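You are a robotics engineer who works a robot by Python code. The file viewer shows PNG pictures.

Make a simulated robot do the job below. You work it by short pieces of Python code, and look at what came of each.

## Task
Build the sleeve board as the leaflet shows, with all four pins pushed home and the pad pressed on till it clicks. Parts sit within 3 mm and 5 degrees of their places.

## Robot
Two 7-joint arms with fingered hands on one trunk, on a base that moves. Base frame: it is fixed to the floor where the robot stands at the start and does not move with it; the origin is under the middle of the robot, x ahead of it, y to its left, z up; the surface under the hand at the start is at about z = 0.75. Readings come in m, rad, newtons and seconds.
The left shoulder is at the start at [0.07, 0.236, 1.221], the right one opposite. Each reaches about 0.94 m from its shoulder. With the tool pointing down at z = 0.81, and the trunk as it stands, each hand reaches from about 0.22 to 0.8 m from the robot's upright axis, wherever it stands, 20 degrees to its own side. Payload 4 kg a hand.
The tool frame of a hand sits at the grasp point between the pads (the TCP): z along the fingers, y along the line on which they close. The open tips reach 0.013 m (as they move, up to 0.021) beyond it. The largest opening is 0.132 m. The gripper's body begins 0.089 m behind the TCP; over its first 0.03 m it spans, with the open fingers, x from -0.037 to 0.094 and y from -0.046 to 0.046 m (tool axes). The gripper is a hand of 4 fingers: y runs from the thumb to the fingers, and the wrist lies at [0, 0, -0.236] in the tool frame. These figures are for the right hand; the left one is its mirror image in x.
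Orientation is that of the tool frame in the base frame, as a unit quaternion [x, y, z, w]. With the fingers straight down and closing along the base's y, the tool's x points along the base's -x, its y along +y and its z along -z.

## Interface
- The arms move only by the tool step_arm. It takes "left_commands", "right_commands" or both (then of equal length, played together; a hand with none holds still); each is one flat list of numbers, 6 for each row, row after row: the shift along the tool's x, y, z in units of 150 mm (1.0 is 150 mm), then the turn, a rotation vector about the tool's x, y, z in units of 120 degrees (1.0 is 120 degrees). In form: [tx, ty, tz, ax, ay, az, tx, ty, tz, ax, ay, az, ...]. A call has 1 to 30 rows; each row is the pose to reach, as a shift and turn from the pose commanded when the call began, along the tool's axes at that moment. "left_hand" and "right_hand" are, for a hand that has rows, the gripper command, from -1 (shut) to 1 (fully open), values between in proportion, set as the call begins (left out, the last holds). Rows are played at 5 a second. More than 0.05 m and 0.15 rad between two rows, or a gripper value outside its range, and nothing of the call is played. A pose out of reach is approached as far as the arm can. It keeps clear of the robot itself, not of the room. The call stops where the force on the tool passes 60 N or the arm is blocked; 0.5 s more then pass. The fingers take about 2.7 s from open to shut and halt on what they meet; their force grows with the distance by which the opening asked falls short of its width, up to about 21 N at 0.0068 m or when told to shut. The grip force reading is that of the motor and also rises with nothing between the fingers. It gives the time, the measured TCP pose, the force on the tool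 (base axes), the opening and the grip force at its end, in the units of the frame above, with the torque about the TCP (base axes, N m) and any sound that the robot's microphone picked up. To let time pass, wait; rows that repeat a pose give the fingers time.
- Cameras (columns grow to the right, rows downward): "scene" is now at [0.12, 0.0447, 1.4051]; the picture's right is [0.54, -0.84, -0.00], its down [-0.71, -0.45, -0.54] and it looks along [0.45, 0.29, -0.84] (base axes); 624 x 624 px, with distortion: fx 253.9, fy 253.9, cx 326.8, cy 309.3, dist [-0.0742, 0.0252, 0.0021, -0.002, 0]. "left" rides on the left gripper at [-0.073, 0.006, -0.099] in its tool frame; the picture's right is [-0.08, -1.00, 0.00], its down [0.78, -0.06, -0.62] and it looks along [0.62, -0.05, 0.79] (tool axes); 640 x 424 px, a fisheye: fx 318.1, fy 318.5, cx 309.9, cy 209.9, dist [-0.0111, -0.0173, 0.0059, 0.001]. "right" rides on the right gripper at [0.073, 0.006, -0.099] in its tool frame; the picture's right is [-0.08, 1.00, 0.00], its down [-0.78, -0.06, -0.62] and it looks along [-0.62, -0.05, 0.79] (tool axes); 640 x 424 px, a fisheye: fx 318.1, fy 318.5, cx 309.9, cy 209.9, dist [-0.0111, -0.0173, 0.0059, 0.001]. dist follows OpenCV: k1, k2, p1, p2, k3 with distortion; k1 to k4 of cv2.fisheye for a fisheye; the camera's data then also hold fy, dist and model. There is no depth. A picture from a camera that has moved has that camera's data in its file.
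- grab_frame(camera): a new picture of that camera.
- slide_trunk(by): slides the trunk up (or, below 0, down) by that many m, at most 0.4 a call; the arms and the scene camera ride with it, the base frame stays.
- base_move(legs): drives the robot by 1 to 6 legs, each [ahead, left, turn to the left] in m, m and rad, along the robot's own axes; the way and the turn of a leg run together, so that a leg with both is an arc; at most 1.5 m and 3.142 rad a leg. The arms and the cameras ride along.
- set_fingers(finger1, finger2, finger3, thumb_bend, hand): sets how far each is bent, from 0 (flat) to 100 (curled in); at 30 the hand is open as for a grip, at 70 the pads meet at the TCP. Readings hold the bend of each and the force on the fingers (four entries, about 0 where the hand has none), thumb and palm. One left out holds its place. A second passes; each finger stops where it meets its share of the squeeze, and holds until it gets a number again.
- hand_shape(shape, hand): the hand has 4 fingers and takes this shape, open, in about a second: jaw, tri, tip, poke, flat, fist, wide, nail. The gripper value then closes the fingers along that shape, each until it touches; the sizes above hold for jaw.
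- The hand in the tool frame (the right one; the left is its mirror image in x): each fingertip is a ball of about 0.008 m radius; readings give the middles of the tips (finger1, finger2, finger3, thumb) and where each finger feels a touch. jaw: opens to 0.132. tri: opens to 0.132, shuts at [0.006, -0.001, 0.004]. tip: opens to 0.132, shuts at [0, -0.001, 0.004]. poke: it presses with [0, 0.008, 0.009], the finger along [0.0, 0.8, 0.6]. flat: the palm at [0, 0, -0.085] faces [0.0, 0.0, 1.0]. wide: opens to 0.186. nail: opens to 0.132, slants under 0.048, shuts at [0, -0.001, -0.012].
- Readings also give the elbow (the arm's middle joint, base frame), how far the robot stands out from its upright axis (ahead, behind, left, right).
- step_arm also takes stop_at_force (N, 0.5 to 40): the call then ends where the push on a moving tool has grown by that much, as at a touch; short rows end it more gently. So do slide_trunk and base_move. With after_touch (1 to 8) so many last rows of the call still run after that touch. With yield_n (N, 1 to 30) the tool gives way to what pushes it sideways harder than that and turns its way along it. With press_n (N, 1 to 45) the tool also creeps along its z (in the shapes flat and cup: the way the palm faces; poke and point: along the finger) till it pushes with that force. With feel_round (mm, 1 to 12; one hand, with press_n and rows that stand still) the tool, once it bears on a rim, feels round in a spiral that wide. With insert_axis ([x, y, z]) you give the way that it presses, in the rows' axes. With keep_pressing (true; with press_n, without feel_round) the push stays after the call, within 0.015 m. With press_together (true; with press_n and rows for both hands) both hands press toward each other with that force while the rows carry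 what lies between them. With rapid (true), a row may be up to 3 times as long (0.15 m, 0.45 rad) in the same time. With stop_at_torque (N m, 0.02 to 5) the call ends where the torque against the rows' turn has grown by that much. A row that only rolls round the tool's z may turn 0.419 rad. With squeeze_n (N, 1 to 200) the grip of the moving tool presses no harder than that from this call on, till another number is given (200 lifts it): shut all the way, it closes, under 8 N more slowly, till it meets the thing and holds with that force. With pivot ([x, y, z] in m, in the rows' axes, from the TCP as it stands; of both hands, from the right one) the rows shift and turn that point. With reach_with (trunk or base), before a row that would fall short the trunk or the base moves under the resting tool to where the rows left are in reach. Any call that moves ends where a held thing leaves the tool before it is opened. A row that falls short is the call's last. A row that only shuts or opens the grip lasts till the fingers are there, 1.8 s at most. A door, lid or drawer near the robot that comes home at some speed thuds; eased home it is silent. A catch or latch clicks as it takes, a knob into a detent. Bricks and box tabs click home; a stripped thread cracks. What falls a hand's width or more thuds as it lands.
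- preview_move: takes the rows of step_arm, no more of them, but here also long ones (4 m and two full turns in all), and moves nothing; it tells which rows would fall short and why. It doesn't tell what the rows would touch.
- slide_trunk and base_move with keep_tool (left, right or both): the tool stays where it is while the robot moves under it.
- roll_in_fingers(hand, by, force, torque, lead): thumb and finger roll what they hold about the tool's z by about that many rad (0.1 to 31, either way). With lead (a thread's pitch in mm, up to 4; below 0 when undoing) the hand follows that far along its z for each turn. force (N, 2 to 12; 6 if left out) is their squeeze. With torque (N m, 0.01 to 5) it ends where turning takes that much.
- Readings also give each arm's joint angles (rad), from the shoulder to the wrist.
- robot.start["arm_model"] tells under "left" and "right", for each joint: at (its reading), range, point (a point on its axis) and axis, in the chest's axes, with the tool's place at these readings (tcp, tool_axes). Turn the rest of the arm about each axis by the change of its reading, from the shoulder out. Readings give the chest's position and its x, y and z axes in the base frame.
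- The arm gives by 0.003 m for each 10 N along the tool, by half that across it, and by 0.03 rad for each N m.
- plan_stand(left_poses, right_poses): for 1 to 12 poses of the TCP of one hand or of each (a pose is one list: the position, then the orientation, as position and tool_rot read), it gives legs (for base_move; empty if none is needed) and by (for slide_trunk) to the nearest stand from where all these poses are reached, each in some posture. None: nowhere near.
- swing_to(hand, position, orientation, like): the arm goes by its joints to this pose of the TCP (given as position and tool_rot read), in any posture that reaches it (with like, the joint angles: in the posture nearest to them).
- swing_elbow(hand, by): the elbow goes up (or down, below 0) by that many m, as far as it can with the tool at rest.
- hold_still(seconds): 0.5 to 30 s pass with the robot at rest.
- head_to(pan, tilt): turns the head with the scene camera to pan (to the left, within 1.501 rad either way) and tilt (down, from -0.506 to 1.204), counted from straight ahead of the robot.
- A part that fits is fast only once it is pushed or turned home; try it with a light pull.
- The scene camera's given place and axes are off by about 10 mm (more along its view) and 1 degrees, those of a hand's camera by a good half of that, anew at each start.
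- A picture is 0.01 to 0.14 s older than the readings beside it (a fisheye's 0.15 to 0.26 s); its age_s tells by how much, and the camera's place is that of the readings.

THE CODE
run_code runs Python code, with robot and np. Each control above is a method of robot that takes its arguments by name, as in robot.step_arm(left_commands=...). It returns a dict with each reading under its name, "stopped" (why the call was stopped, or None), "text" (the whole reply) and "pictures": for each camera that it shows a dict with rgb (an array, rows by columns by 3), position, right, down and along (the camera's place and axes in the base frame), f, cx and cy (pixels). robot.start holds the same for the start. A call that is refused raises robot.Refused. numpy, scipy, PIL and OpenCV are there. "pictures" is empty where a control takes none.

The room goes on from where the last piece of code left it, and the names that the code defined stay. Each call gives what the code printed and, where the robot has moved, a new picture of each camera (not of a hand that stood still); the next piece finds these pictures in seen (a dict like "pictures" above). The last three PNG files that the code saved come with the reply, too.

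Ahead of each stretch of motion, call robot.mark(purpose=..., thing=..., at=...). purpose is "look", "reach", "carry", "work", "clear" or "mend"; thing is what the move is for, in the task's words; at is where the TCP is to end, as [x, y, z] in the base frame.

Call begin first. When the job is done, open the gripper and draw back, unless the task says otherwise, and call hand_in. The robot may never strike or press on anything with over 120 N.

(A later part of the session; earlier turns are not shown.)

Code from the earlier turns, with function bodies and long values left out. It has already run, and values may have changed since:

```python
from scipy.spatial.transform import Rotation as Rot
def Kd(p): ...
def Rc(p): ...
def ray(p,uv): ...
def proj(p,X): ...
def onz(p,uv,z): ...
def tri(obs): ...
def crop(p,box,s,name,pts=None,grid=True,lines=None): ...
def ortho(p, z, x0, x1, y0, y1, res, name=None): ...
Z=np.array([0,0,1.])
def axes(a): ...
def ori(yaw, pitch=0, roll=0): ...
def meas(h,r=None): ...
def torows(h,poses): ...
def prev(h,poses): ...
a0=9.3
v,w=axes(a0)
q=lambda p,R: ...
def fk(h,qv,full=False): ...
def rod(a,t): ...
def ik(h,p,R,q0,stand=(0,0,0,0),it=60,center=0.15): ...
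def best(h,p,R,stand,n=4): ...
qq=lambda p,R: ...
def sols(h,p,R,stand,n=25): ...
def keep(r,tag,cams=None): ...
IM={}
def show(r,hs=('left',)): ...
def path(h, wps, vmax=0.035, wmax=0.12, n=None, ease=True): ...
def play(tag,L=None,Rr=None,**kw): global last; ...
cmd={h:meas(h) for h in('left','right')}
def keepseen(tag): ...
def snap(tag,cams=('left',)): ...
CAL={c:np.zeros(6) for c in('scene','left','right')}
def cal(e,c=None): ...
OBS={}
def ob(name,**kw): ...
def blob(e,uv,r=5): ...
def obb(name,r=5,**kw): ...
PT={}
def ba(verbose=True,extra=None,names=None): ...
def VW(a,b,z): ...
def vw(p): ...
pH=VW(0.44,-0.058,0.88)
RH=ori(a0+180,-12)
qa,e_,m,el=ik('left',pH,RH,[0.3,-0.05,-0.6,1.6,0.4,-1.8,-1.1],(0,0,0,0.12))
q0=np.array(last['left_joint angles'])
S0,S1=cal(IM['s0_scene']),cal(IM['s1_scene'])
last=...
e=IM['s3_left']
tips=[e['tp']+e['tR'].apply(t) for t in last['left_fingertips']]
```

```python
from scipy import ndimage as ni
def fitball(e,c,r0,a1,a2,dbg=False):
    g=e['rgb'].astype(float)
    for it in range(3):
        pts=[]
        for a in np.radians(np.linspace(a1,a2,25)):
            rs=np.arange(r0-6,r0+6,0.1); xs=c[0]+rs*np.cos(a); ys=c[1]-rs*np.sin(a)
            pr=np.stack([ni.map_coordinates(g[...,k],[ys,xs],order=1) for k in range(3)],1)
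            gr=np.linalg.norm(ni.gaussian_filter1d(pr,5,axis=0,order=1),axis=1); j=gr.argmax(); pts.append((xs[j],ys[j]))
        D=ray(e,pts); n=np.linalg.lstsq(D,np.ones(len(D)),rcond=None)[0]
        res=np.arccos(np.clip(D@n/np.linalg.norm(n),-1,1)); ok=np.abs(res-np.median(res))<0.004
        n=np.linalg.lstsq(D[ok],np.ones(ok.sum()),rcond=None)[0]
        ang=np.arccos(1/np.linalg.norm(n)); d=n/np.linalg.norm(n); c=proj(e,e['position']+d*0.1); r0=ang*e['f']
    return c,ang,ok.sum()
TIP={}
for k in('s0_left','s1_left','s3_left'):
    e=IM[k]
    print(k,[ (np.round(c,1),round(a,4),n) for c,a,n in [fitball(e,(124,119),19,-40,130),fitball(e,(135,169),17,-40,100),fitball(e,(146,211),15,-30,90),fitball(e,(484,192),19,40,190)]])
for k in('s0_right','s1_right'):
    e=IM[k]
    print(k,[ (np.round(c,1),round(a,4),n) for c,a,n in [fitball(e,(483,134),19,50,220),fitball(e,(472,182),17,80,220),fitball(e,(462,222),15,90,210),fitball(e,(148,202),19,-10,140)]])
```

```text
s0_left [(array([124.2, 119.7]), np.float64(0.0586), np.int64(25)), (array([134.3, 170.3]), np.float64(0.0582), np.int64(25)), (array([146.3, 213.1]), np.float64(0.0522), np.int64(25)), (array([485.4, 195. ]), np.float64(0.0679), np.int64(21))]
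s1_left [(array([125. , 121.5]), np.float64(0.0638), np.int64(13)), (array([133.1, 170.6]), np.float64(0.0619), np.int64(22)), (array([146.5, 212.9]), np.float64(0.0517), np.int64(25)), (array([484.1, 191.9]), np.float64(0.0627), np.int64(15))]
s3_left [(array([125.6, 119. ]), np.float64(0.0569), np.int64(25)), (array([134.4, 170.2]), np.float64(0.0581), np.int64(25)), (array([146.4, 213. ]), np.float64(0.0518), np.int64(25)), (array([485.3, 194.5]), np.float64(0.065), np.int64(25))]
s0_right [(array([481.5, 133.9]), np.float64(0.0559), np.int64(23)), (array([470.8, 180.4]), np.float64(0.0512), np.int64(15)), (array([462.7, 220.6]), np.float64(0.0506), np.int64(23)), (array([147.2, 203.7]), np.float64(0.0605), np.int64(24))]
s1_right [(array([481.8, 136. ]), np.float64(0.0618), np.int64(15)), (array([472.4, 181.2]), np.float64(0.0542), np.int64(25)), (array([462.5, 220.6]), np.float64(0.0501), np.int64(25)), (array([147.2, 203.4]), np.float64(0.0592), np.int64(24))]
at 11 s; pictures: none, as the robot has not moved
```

```python
def mount(h):
    es=[e for e in IM.values() if e['cam']==h]
    t=np.array([e['tR'].inv().apply(e['position']-e['tp']) for e in es]); R=Rot.from_matrix([e['tR'].inv().as_matrix()@Rc(e) for e in es]).mean()
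    return t.mean(0),R,t.std(0)
for h in('left','right'): print(h,mount(h)[0],mount(h)[2],mount(h)[1].as_matrix().T.ravel())
def toolcam(h,c=None):
    t,R,_=MNT[h]; e=dict(IM['s0_'+h]); e['position']=t; e['right'],e['down'],e['along']=R.as_matrix().T
    return cal(e,c)
MNT={h:mount(h) for h in('left','right')}
TIPS={'left':([(-0.023,0.074,0.005),(0,0.074,0.005),(0.023,0.074,0.005),(0,-0.076,0.004)],[(125,119.4),(134.4,170.2),(146.4,213),(485.3,194.6)]),
'right':([(0.023,0.074,0.005),(0,0.074,0.005),(-0.023,0.074,0.005),(0,-0.076,0.004)],[(481.5,134),(472,181),(462.6,220.6),(147.2,203.5)])}
def ex(X,C):
    return np.concatenate([((proj(toolcam(h,C[h]),np.array(TIPS[h][0]))-TIPS[h][1])/2.5).ravel() for h in TIPS])
ob('pNR',s3_left=(310,272.3)); ob('pNL',s3_left=(360,274.5)); ob('pFR',s3_left=(306.6,293.6)); ob('pFL',s3_left=(350.7,295.3)); ob('hNL',s3_left=(388,239)); ob('hFR',s3_left=(285.3,281.5))
ob('stud1',s3_left=(634,231.3),s0_scene=(271.2,270.8),s1_right=(548.6,17.2))
ba(extra=ex); print(ex(PT,CAL)*2.5)
```

```text
left [-0.0735  0.004  -0.0991] [0.0002 0.0009 0.0007] [-0.0778 -0.997   0.0012  0.7858 -0.0621 -0.6154  0.6136 -0.0469  0.7882]
right [ 0.0735  0.0049 -0.0983] [0.0009 0.0007 0.0001] [-0.078   0.997  -0.0021 -0.7844 -0.0627 -0.6171 -0.6153 -0.0465  0.7869]
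scene [  0.7  -1.  -17.   -0.7   4.    9.7] +- [4.1 5.6 1.8 7.4 5.3 4.1]
left [-1.8  5.8  6.9 -1.2 -3.4  3.9] +- [0.9 0.7 0.8 3.5 3.1 2.3]
right [ 2.1  2.8 -6.1 -1.3 -4.  -0.5] +- [0.9 0.8 1.1 2.9 2.8 2.3]
m1 [0.3571 0.4968 0.8159] vw [0.4327 0.4326] +- [1.4 1.4 3.3]
m2 [0.3696 0.4185 0.8164] vw [0.4323 0.3533] +- [1.1 0.9 2.9]
bBL [0.3731 0.5339 0.817 ] vw [0.4544 0.4666] +- [1.4 1.9 3.6]
bFL [0.3294 0.5292 0.8144] vw [0.4106 0.469 ] +- [1.6 1.7 3.3]
bFR [0.3532 0.3809 0.8147] vw [0.4101 0.3188] +- [1.1 0.8 2.6]
bBR [0.3965 0.3877 0.816 ] vw [0.454  0.3185] +- [1.  0.8 2.8]
Afar [0.5609 0.0863 0.7839] vw [ 0.5675 -0.0054] +- [0.9 0.7 1.4]
Anear [0.4643 0.0709 0.7841] vw [ 0.4697 -0.005 ] +- [0.7 0.6 1.4]
Bfar [0.5208 0.0273 0.7839] vw [ 0.5184 -0.0573] +- [0.8 0.6 1.3]
Bnear [0.4242 0.0119 0.7838] vw [ 0.4206 -0.0568] +- [0.7 0.6 1.7]
stud2 [0.5141 0.1977 0.8109] vw [0.5393 0.112 ] +- [0.9 1.  2. ]
hNL [0.5927 0.1253 0.7855] vw [0.6051 0.0278] +- [1.  0.8 1.5]
hNR [0.6087 0.0259 0.7853] vw [ 0.6049 -0.0728] +- [1.  0.7 1.4]
hFR [0.7062 0.0413 0.787 ] vw [ 0.7036 -0.0733] +- [1.5 0.9 1.8]
hFL [0.6937 0.1416 0.7805] vw [0.7075 0.0277] +- [4.6 1.8 9.2]
matFR [0.7238 0.0157 0.7635] vw [ 0.7168 -0.1015] +- [3.5 1.2 5.9]
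matNR [ 0.3827 -0.0413  0.761 ] vw [ 0.371  -0.1026] +- [1.  1.5 2.3]
A_FR [0.5497 0.0647 0.7916] vw [ 0.5529 -0.0249] +- [0.9 0.7 1.4]
A_FL [0.5428 0.1032 0.7922] vw [0.5523 0.0141] +- [0.9 0.7 1.4]
A_NR [0.4822 0.0539 0.7913] vw [ 0.4845 -0.0247] +- [0.8 0.6 1.3]
A_NL [0.4751 0.0919 0.7914] vw [0.4837 0.0139] +- [0.7 0.7 1.3]
B_FR [0.5101 0.0054 0.7912] vw [ 0.5043 -0.0771] +- [0.8 0.6 1.3]
B_FL [0.5041 0.0449 0.7903] vw [ 0.5047 -0.0372] +- [0.8 0.6 1.3]
B_NR [ 0.4421 -0.005   0.7909] vw [ 0.4354 -0.0763] +- [0.9 0.6 1.6]
B_NL [0.4354 0.0334 0.7907] vw [ 0.4351 -0.0374] +- [0.8 0.7 1.6]
pNR [0.6285 0.0547 0.8129] vw [ 0.6291 -0.0476] +- [1.  0.7 1.3]
pNL [0.6208 0.1039 0.813 ] vw [0.6294 0.0023] +- [1.  0.7 1.4]
pFR [0.6777 0.0625 0.8129] vw [ 0.6789 -0.0478] +- [1.2 0.8 1.5]
pFL [0.6695 0.1117 0.8131] vw [0.6788 0.0021] +- [1.2 0.8 1.5]
stud1 [0.4705 0.4726 0.8117] vw [0.5407 0.3904] +- [1.3 2.2 2.2]
s0_left rms 0.22 [ 0.  -0.1 -0.1  0.5  0.2 -0.3] []
s0_right rms 0.22 [ 0.   0.5  0.1 -2.  -0.1  0.4] []
s0_scene rms 0.25 [ 0.  -0.  -0.  -0.   0.   0.1] []
s1_left rms 0.31 [ 0.   0.2  0.1 -1.  -0.1  0.9] []
s1_right rms 0.24 [-0.1 -0.2 -0.2  1.7 -0.3 -0.7] []
s2_right rms 0.27 [ 0.2 -0.   0.1 -0.   0.3  0.3] []
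s3_left rms 0.23 [ 0.1 -0.2  0.2  0.5 -0.  -0.3] []
[-2.0754  0.7136 -0.5364  0.5555 -0.816   0.8386  0.4592 -0.6851  0.1553 -0.0407  0.0997 -0.8109 -0.4817 -1.1065  0.0038 -0.8167]
at 11 s; pictures: none, as the robot has not moved
```

```python
def tipsW(h='left',r=None):
    r=r or last; p,R=meas(h,r); return np.array([vw(p+R.apply(t)) for t in r[h+'_fingertips']])
RG=ori(a0+180-0.25,0)
pl=path('left',[(VW(0.4445,-0.0575,0.835),RG),(VW(0.4445,-0.0575,0.7885),RG)],vmax=0.012,wmax=0.05)
print(len(pl)); r=prev('left',pl)
if 'every row' in r['text']:
    robot.mark(purpose='reach',thing='post',at=[float(x) for x in pl[-1][0]])
    r=play('s4',L=pl,left_hand=-0.12); print(r['left_fingertips']); print(tipsW())
    snap('s4'); crop(IM['s4_left'],(150,20,480,330),4,'a.png')
```

```text
11
every row is in reach
left fingertips at the last pose, as now bent (base frame): [[0.437, -0.062, 0.784], [0.46, -0.058, 0.784], [0.482, -0.054, 0.784], [0.436, 0.09, 0.785]]
t 13.2 stopped None sound None
left [0.4479 0.0145 0.7886] err [-0.  -0.6  0.1] [0.11 0.01 0.01] F [-0.5, 0.1, -0.2] T [0.0, 0.03, -0.01] gap 0.0579 gf 0.1 
  q [0.136, -0.038, -0.62, 1.597, 0.293, -1.735, -1.084] ff [0.0, 0.0, 0.1, 0.1, 0.0, 0.0]
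[[-0.0231, 0.0371, 0.0067], [0.0002, 0.0376, 0.0062], [0.0225, 0.037, 0.0059], [0.0, -0.0391, 0.0033]]
[[ 0.4211 -0.0951  0.7818]
 [ 0.4444 -0.0957  0.7823]
 [ 0.4667 -0.0952  0.7826]
 [ 0.4445 -0.019   0.7854]]
at 13 s; pictures: scene, left, a.png
```

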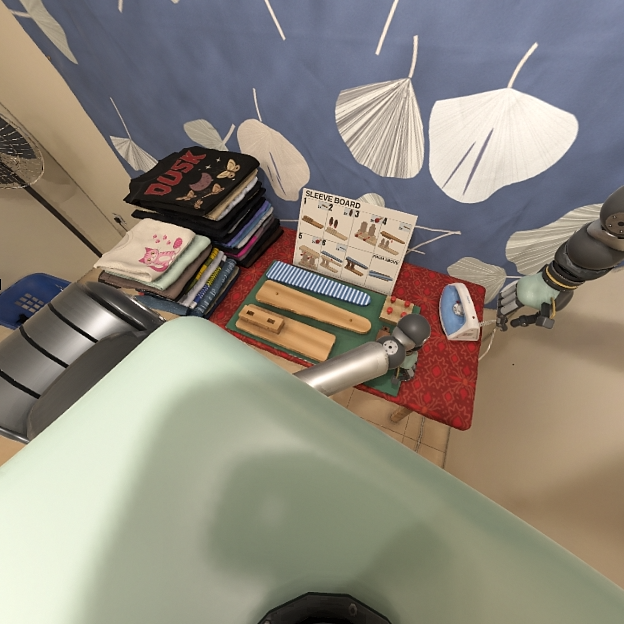

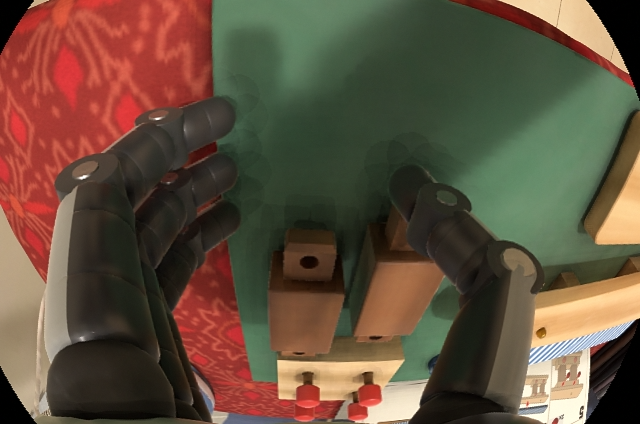

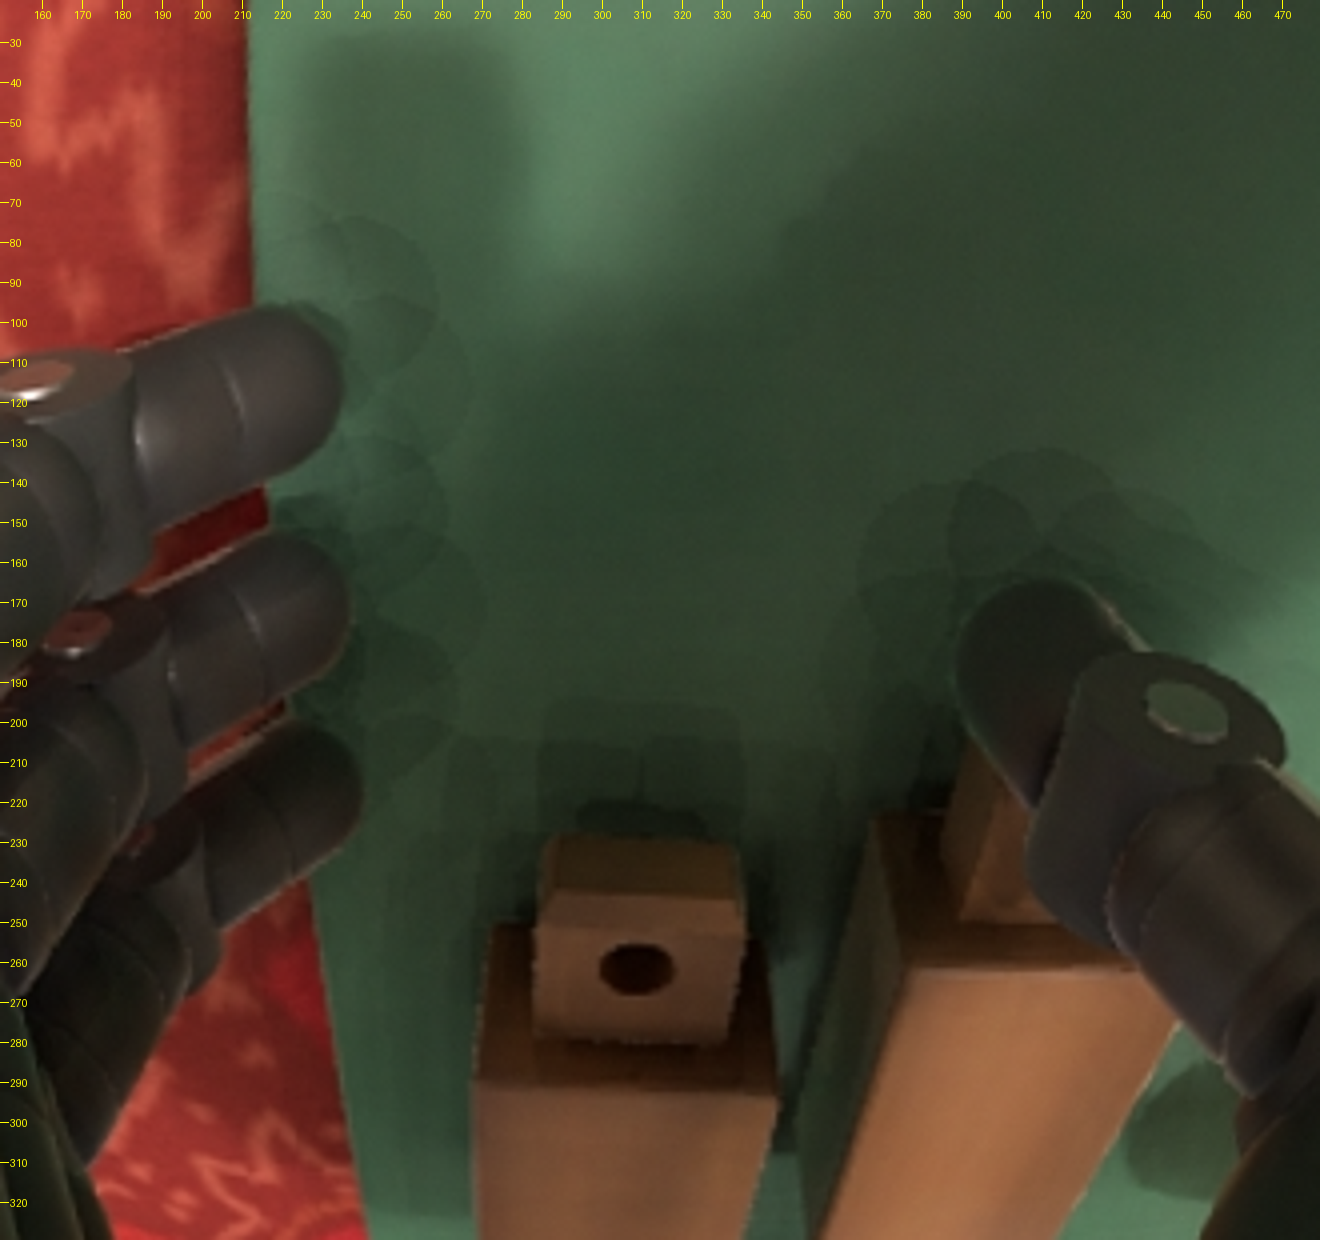

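```python
e=cal(IM['s4_left'])
for n,uv,z in [('B hole',(308.6,261.7),0.784),('B NR',(267.6,291.2),0.791),('B NL',(344,293.6),0.791),('A NR',(376.4,261.2),0.791)]: print(n,vw(onz(e,uv,z)))
crop(e,(250,200,480,424),5,'a.png',pts=[PT[k] for k in('A_FR','A_FL','A_NR','A_NL','Afar','hNL','hNR','pNR','pNL','pFR','pFL')])
snap('s4',('scene','right'))
crop(IM['s4_scene'],(220,250,440,410),6,'b.png')
crop(IM['s4_right'],(420,0,640,190),5,'c.png')
print(last['text'])
```

```text
B hole [ 0.4921 -0.0577  0.784 ]
B NR [ 0.5077 -0.0769  0.791 ]
B NL [ 0.507  -0.0392  0.791 ]
A NR [ 0.4827 -0.028   0.791 ]
time: 13.2
left_position: [0.4479, 0.0145, 0.7886]
left_tool_rot: [0.997, 0.079, 0.0, -0.001]
left_ft_force: [-0.5, 0.1, -0.2]
left_torque: [0.0, 0.03, -0.01]
left_finger_gap: 0.0579
left_gripper_force: 0.1
left_shape: jaw
left_bend: [53.0, 53.0, 53.0, 52.0]
left_finger forces: [0.0, 0.0, 0.1, 0.1, 0.0, 0.0]
left_fingertips: [[-0.0231, 0.0371, 0.0067], [0.0002, 0.0376, 0.0062], [0.0225, 0.037, 0.0059], [0.0, -0.0391, 0.0033]]
left_joint angles: [0.136, -0.038, -0.62, 1.597, 0.293, -1.735, -1.084]
left_elbow: [0.144, 0.2029, 0.9991]
right_position: [0.5844, -0.1722, 1.041]
right_tool_rot: [-0.078, 0.997, 0.003, -0.001]
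right_ft_force: [0.2, -1.1, 0.2]
right_torque: [0.01, -0.01, 0.01]
right_finger_gap: 0.0073
right_gripper_force: 0.1
right_shape: jaw
right_bend: [69.0, 69.0, 69.0, 68.0]
right_finger forces: [0.0, 0.1, 0.1, 0.1, 0.0, 0.0]
right_fingertips: [[0.0227, 0.0109, 0.0053], [-0.0002, 0.0112, 0.0051], [-0.0235, 0.0108, 0.0048], [-0.0002, -0.0135, 0.003]]
right_joint angles: [1.955, 0.436, -2.15, 1.56, -1.159, 0.351, 0.939]
right_elbow: [0.3784, -0.3575, 1.4475]
left joints allow a turn about the tool's z of: [2.094, -4.887]
trunk travel left (down, up): [-0.82, 0.12]
robot x, y, heading: [0.0024, 0.001, -0.001]
stands out: [0.637, 0.288, 0.301, 0.442]
chest position: [0.0041, -0.0001, 1.3405]
chest axes: [[1.0, 0.0, -0.0033], [0.0, 1.0, 0.0007], [0.0033, -0.0007, 1.0]]
head pan, tilt: [0.569, 1.0]
at 13 s; pictures: a.png, b.png, c.png
```

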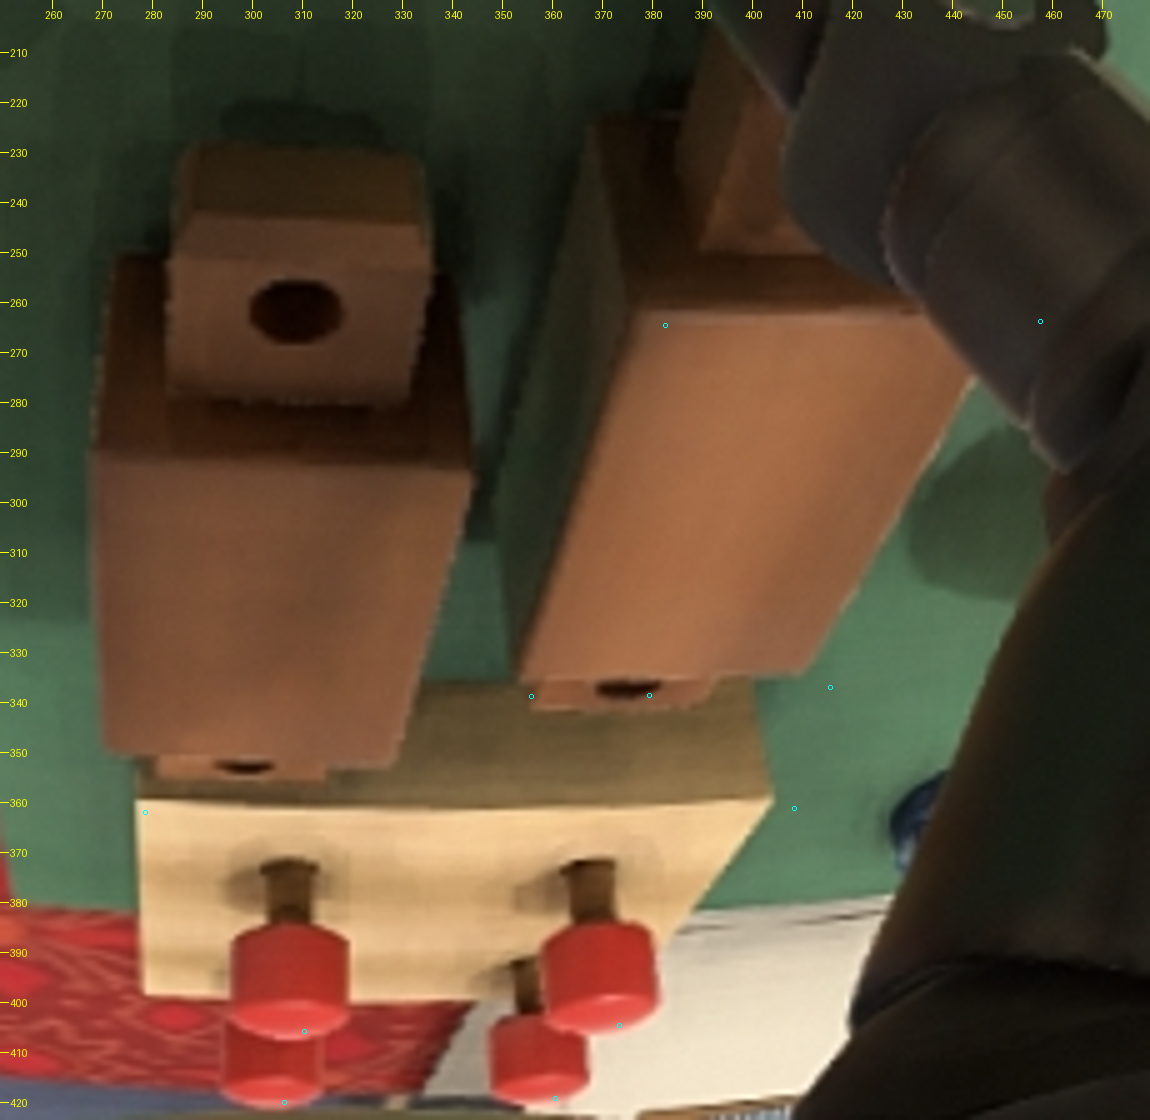

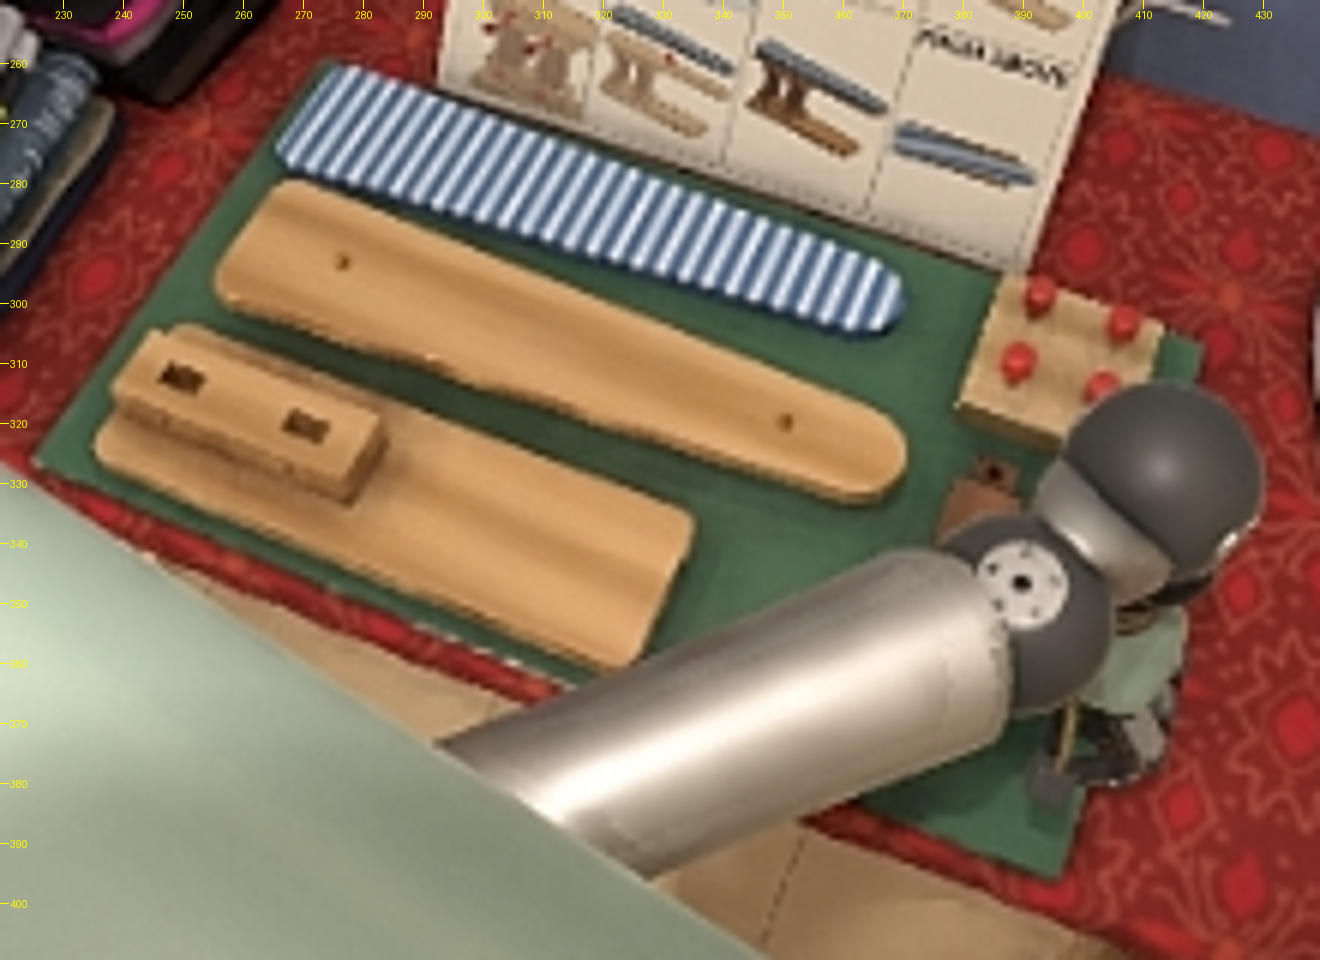

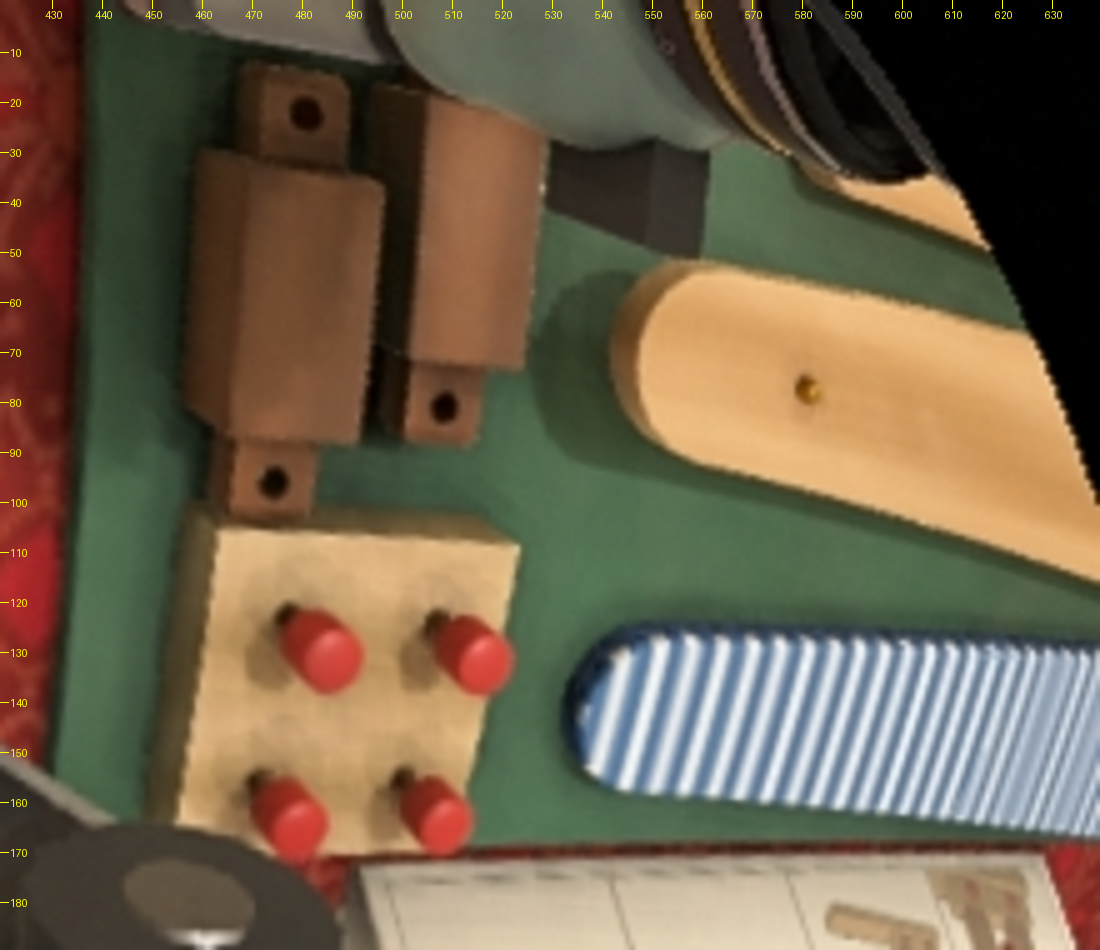

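```python
RG=ori(a0+180,0)
pl=path('left',[(VW(0.440,-0.035,0.787),RG),(VW(0.446,-0.012,0.785),RG),(VW(0.4665,-0.009,0.782),RG)],vmax=0.009)
print(len(pl)); r=prev('left',pl)
if 'every row' in r['text']:
    robot.mark(purpose='mend',thing='post',at=[float(x) for x in pl[-1][0]])
    r=play('s5',L=pl,left_hand=1.0); print(tipsW())
    snap('s5'); crop(IM['s5_left'],(100,80,540,400),3,'a.png')
```

```text
10
every row is in reach
left fingertips at the last pose, as now bent (base frame): [[0.445, 0.026, 0.776], [0.468, 0.03, 0.776], [0.491, 0.034, 0.776], [0.456, 0.105, 0.779]]
t 15.7 stopped None sound None
left [0.4631 0.0665 0.7815] err [ 1.3 -0.  -0.5] [-0.12  0.1   0.1 ] F [-0.1, 0.2, 0.5] T [-0.01, -0.01, 0.0] gap 0.1317 gf 0.0 
  q [0.106, -0.012, -0.485, 1.618, 0.255, -1.721, -1.175] ff [0.0, 0.0, 0.0, 0.0, 0.1, 0.0]
[[ 0.4452 -0.0839  0.7767]
 [ 0.4681 -0.0838  0.7765]
 [ 0.4901 -0.0834  0.7764]
 [ 0.4679  0.0671  0.7788]]
at 16 s; pictures: scene, left, a.png
```

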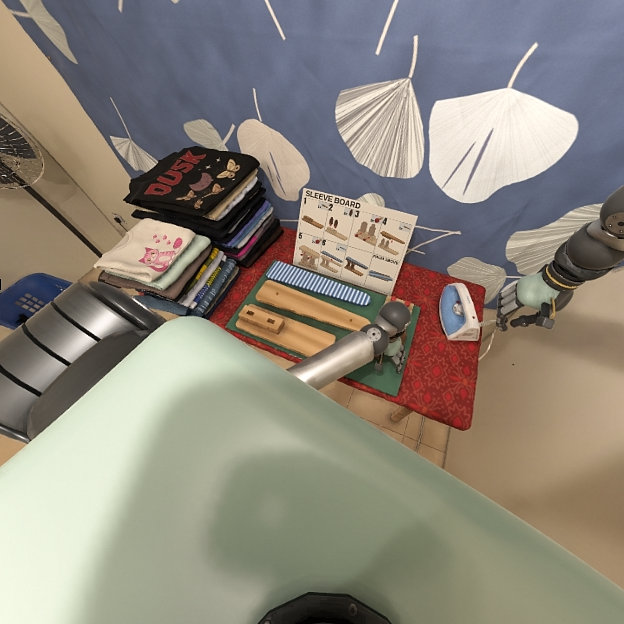

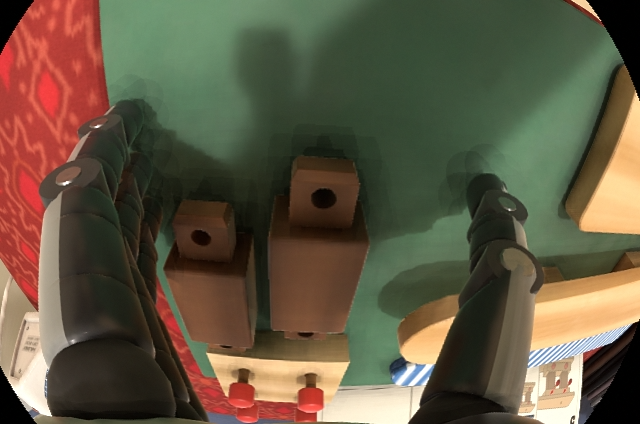

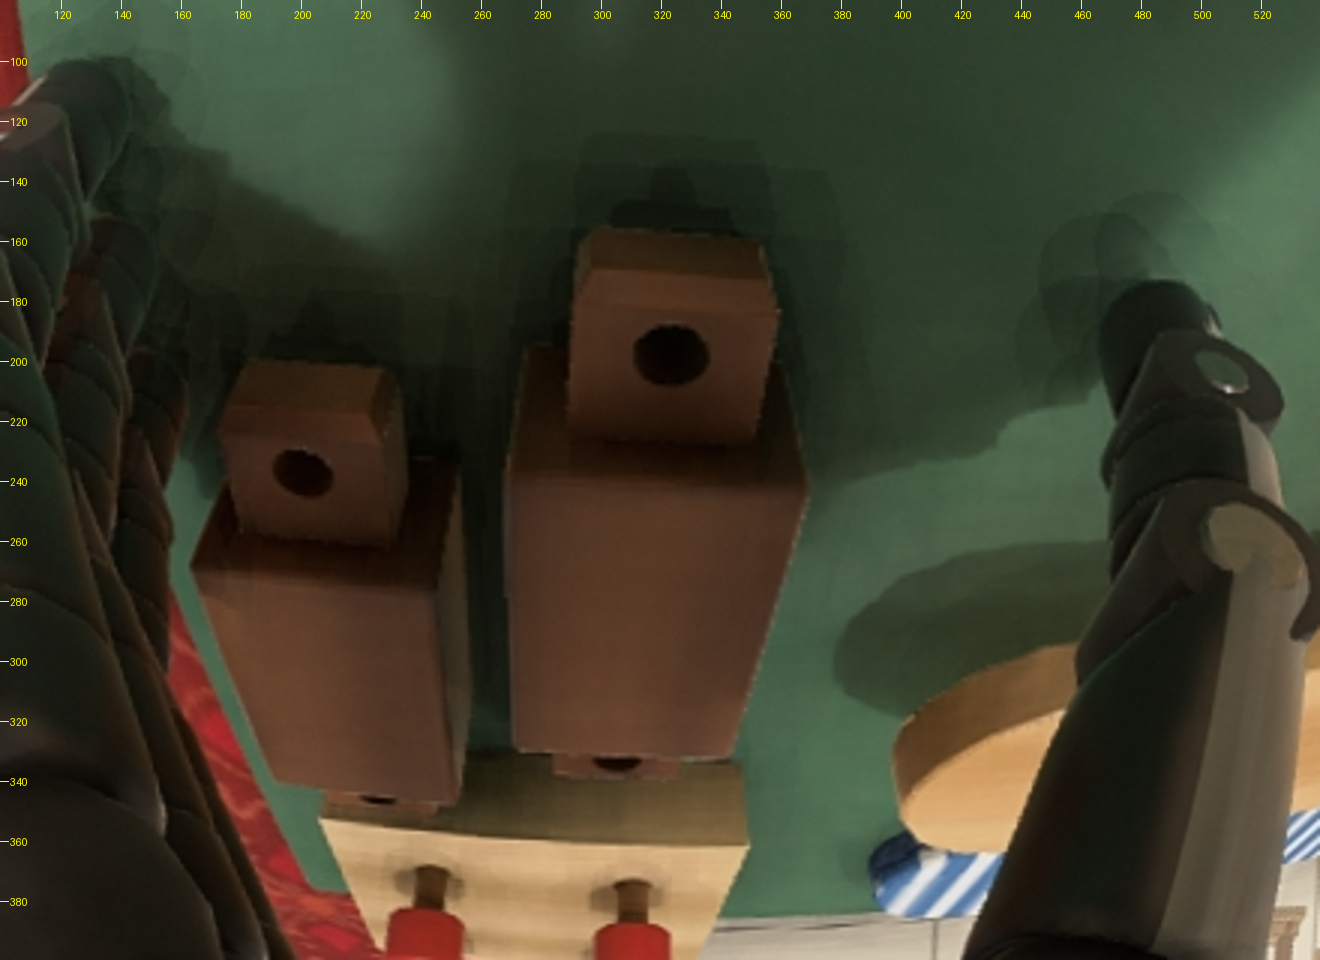

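```python
e=cal(IM['s5_left'])
for n,uv,z in [('A hole',(323,197.8),0.784),('A NR',(267.6,237.5),0.791),('A NL',(368.8,242),0.791),('B hole',(200.2,237),0.784)]: print(n,vw(onz(e,uv,z)))
robot.mark(purpose='mend',thing='post',at=[float(x) for x in cmd['left'][0]])
last=robot.set_fingers(finger2=70,thumb_bend=70,hand='left'); show(last); print(last['left_bend'],tipsW())
```

```text
A hole [ 0.4718 -0.0055  0.784 ]
A NR [ 0.487  -0.0255  0.791 ]
A NL [0.4865 0.0139 0.791 ]
B hole [ 0.4963 -0.056   0.784 ]
t 16.9 stopped None sound None
left [0.4623 0.0678 0.7835] err [0.5 1.3 1.5] [0.34 0.03 0.22] F [-0.3, 2.5, 4.0] T [0.18, 0.03, -0.03] gap 0.0924 gf 2.3 
  q [0.11, -0.007, -0.492, 1.621, 0.257, -1.726, -1.169] ff [0.0, 0.0, 0.0, 0.0, 4.3, 0.1]
[30.0, 52.0, 30.0, 35.0] [[ 0.4448 -0.0825  0.778 ]
 [ 0.4676 -0.0435  0.7722]
 [ 0.4897 -0.0819  0.7779]
 [ 0.4665  0.0218  0.7716]]
at 17 s; pictures: scene, left
```

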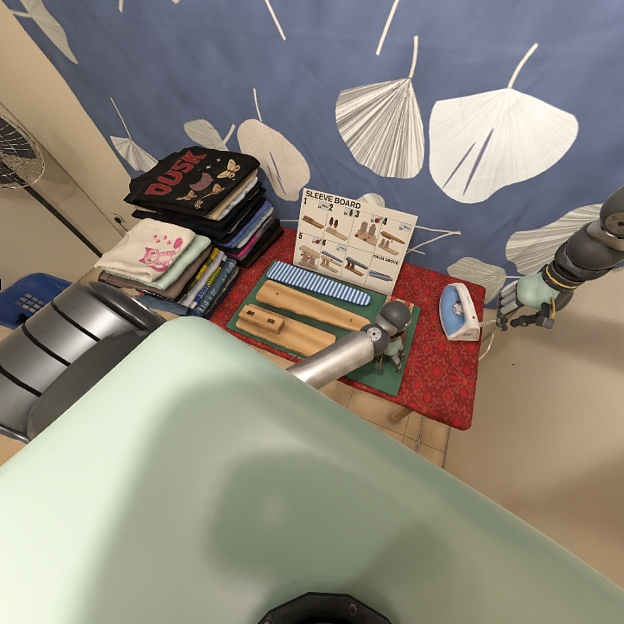

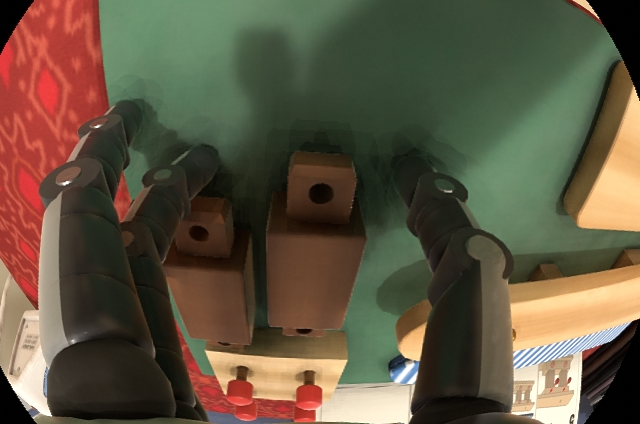

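```python
print(last['text'][:900])
r=play('s6',L=[(VW(0.468,-0.007,0.7875),RG)]); print(last['left_bend'],tipsW())
last=robot.set_fingers(finger2=70,thumb_bend=70,hand='left'); show(last); print(last['left_bend'],tipsW())
```

```text
time: 16.9
left_position: [0.4623, 0.0678, 0.7835]
left_tool_rot: [0.997, 0.083, 0.0, -0.003]
left_ft_force: [-0.3, 2.5, 4.0]
left_mean force: [-0.41, 0.46, 1.42]
left_torque: [0.18, 0.03, -0.03]
left_finger_gap: 0.0924
left_gripper_force: 2.3
left_shape: fingers
left_bend: [30.0, 52.0, 30.0, 35.0]
left_finger forces: [0.0, 0.0, 0.0, 0.0, 4.3, 0.1]
left_fingertips: [[-0.0227, 0.0746, 0.005], [0.0003, 0.0358, 0.0111], [0.0222, 0.0742, 0.0052], [-0.0006, -0.0295, 0.0121]]
left_touch: [-, -, -, [0.0, -0.0358, 0.0214]]
left_joint angles: [0.11, -0.007, -0.492, 1.621, 0.257, -1.726, -1.169]
left_elbow: [0.1349, 0.2168, 0.9986]
right_position: [0.5841, -0.1718, 1.0412]
right_tool_rot: [-0.078, 0.997, 0.003, -0.001]
right_ft_force: [0.7, 0.0, -1.0]
right_mean force: [0.17, -0.26, 0.14]
right_torque: [0.02, -0.02, 0.03]
right_finger_gap: 0.0073
right_gripper_force: 0.1
right_shape: jaw
right_ben
t 17.6 stopped None sound None
left [0.4621 0.0702 0.7862] err [-0.9  1.5 -1.3] [0.   0.   0.22] F [-0.3, 0.1, -0.4] T [0.0, -0.02, 0.02] gap 0.0803 gf 3.0 
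  q [0.106, -0.009, -0.482, 1.634, 0.253, -1.735, -1.176] ff [0.1, 2.8, 0.1, 0.0, 2.9, 0.0]
[30.0, 61.0, 30.0, 70.0] [[ 0.445  -0.0801  0.7812]
 [ 0.4675 -0.0272  0.7768]
 [ 0.4899 -0.0795  0.781 ]
 [ 0.4678  0.0125  0.7792]]
t 18.5 stopped None sound None
left [0.4618 0.0701 0.7865] err [-1.2  1.4 -1. ] [0.   0.   0.22] F [-0.2, 0.6, 0.7] T [0.02, 0.01, 0.05] gap 0.0788 gf 10.6 
  q [0.106, -0.009, -0.482, 1.634, 0.253, -1.735, -1.175] ff [0.0, 10.4, 0.0, 0.1, 10.5, 0.1]
[30.0, 61.0, 30.0, 67.0] [[ 0.4446 -0.0801  0.7815]
 [ 0.4671 -0.0272  0.7771]
 [ 0.4895 -0.0796  0.7813]
 [ 0.4663  0.0106  0.7821]]
at 19 s; pictures: scene, left
```

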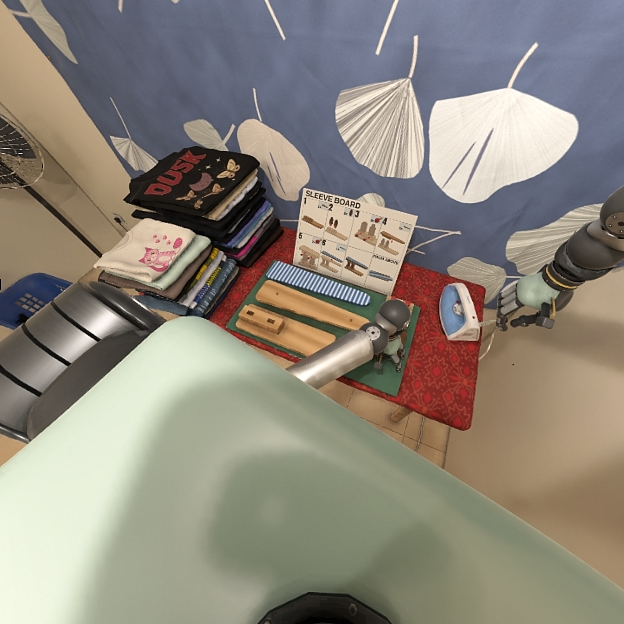

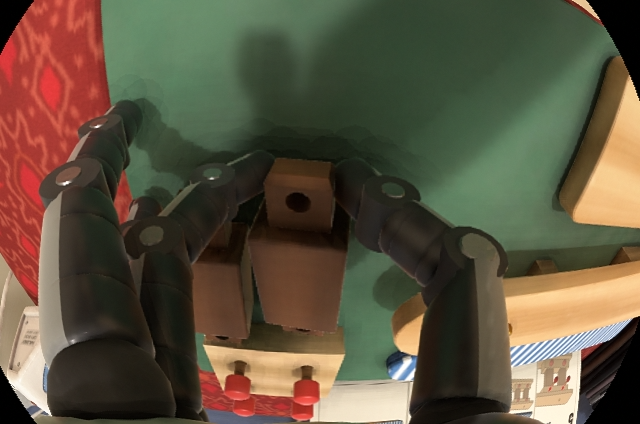

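```python
robot.mark(purpose='mend',thing='post',at=[float(x) for x in VW(0.394,-0.003,0.7875)])
pl=path('left',[(VW(0.394,-0.003,0.7875),RG)],vmax=0.012); r=prev('left',pl)
if 'every row' in r['text']:
    r=play('s7',L=pl); print(tipsW()); snap('s7'); crop(IM['s7_left'],(200,120,420,360),5,'a.png')
```

```text
every row is in reach
left fingertips at the last pose, as now bent (base frame): [[0.379, -0.016, 0.783], [0.393, 0.04, 0.779], [0.424, -0.009, 0.783], [0.387, 0.077, 0.784]]
t 20.6 stopped None sound None
left [0.3888 0.0616 0.787 ] err [-0.5  0.9 -0.5] [0.   0.   0.22] F [0.4, -0.6, -0.3] T [0.01, -0.01, 0.06] gap 0.0788 gf 10.5 
  q [-0.028, 0.096, -0.625, 1.827, 0.332, -1.754, -1.103] ff [0.0, 10.4, 0.1, 0.0, 10.5, 0.0]
[[ 0.3712 -0.0767  0.782 ]
 [ 0.3937 -0.0238  0.7776]
 [ 0.4161 -0.0762  0.7818]
 [ 0.3929  0.0141  0.7826]]
at 21 s; pictures: scene, left, a.png
```

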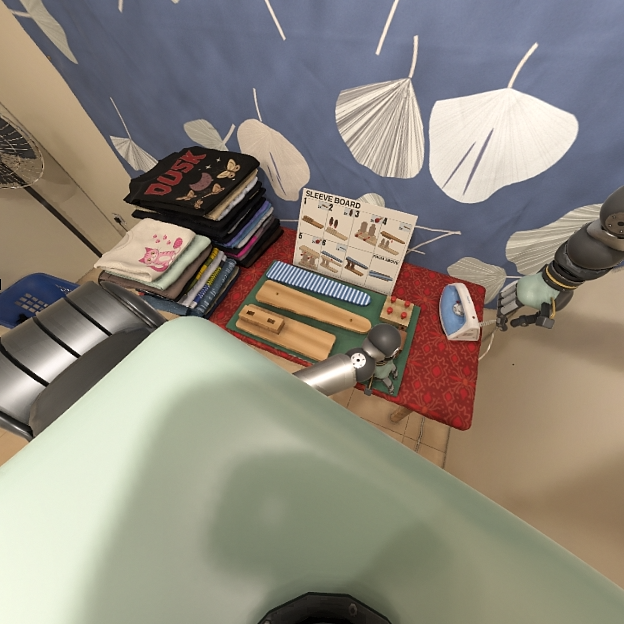

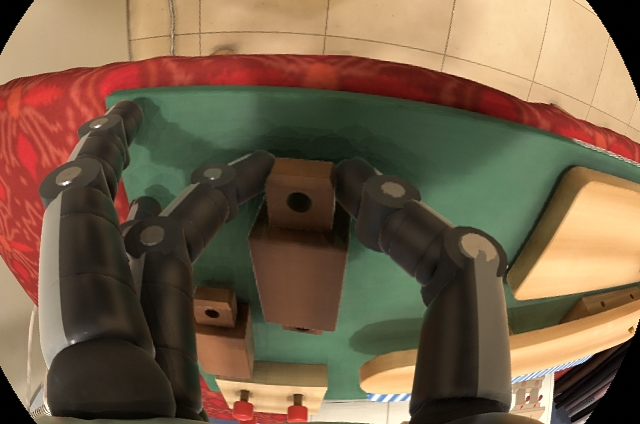

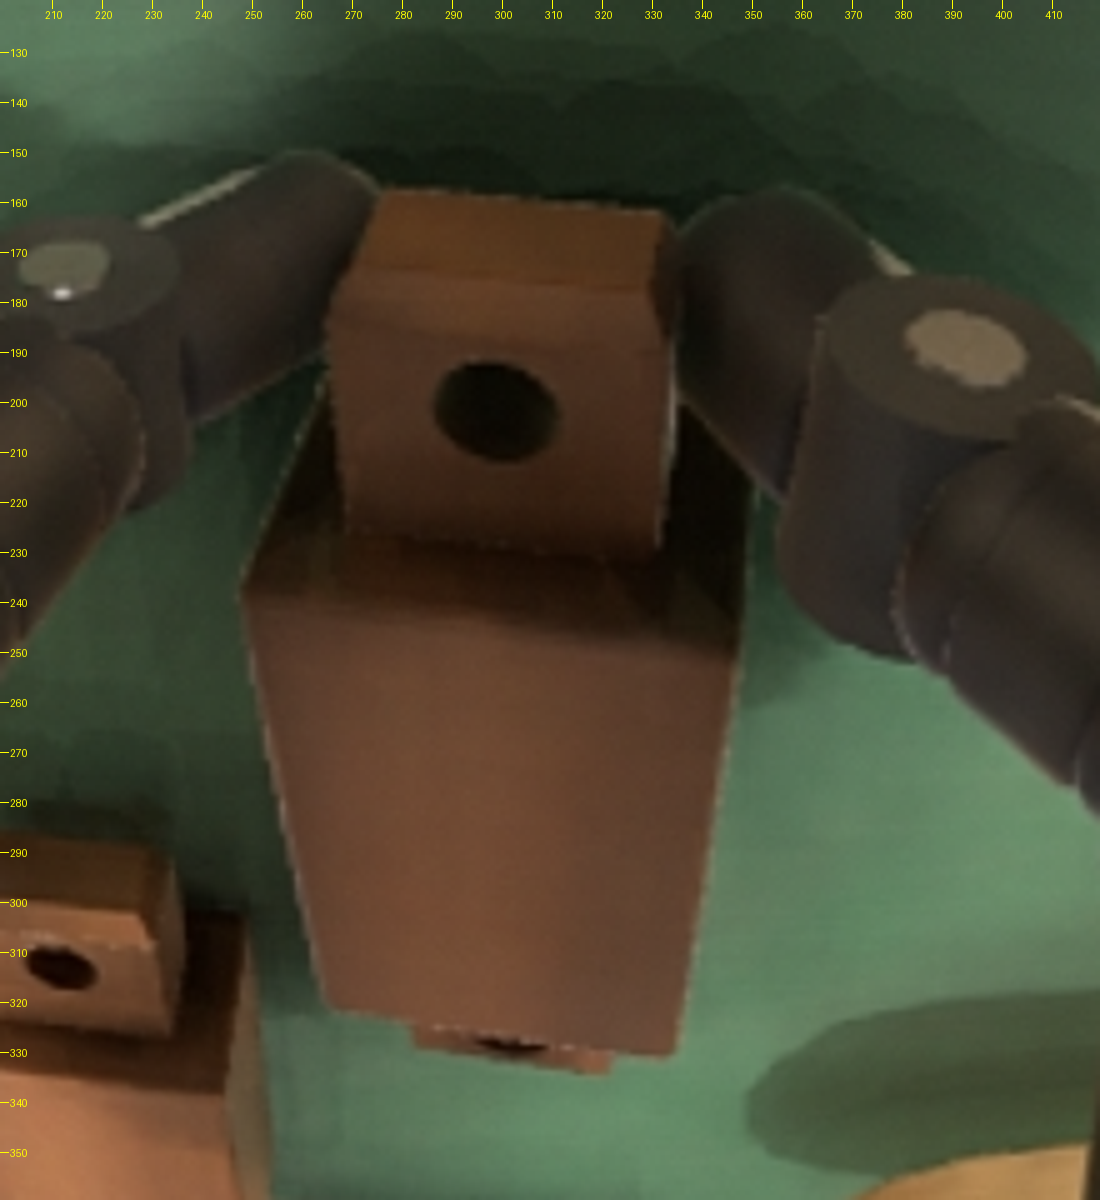

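```python
p0=cmd['left'][0]
robot.mark(purpose='reach',thing='post',at=[float(x) for x in VW(0.445,-0.004,0.783)])
pl=[(p0,RG)]*4+path('left',[(VW(0.445,-0.004,0.783),RG)],vmax=0.014)
r=play('s8',L=pl,left_hand=-0.02); print(r['left_shape'],tipsW()); snap('s8'); crop(IM['s8_left'],(200,20,440,300),4,'a.png')
```

```text
t 24.1 stopped None sound None
left [0.4399 0.0682 0.7824] err [ 0.1  0.2 -0.6] [0.  0.  0.1] F [0.1, -0.3, 0.6] T [0.0, -0.02, -0.02] gap 0.0873 gf 0.0 
  q [0.059, 0.021, -0.524, 1.688, 0.295, -1.733, -1.175] ff [0.1, 0.1, 0.0, 0.0, 0.0, 0.0]
jaw [[ 0.4218 -0.0643  0.7766]
 [ 0.4453 -0.0434  0.7777]
 [ 0.4687 -0.0637  0.7757]
 [ 0.4453  0.0382  0.7786]]
at 24 s; pictures: scene, left, a.png
```

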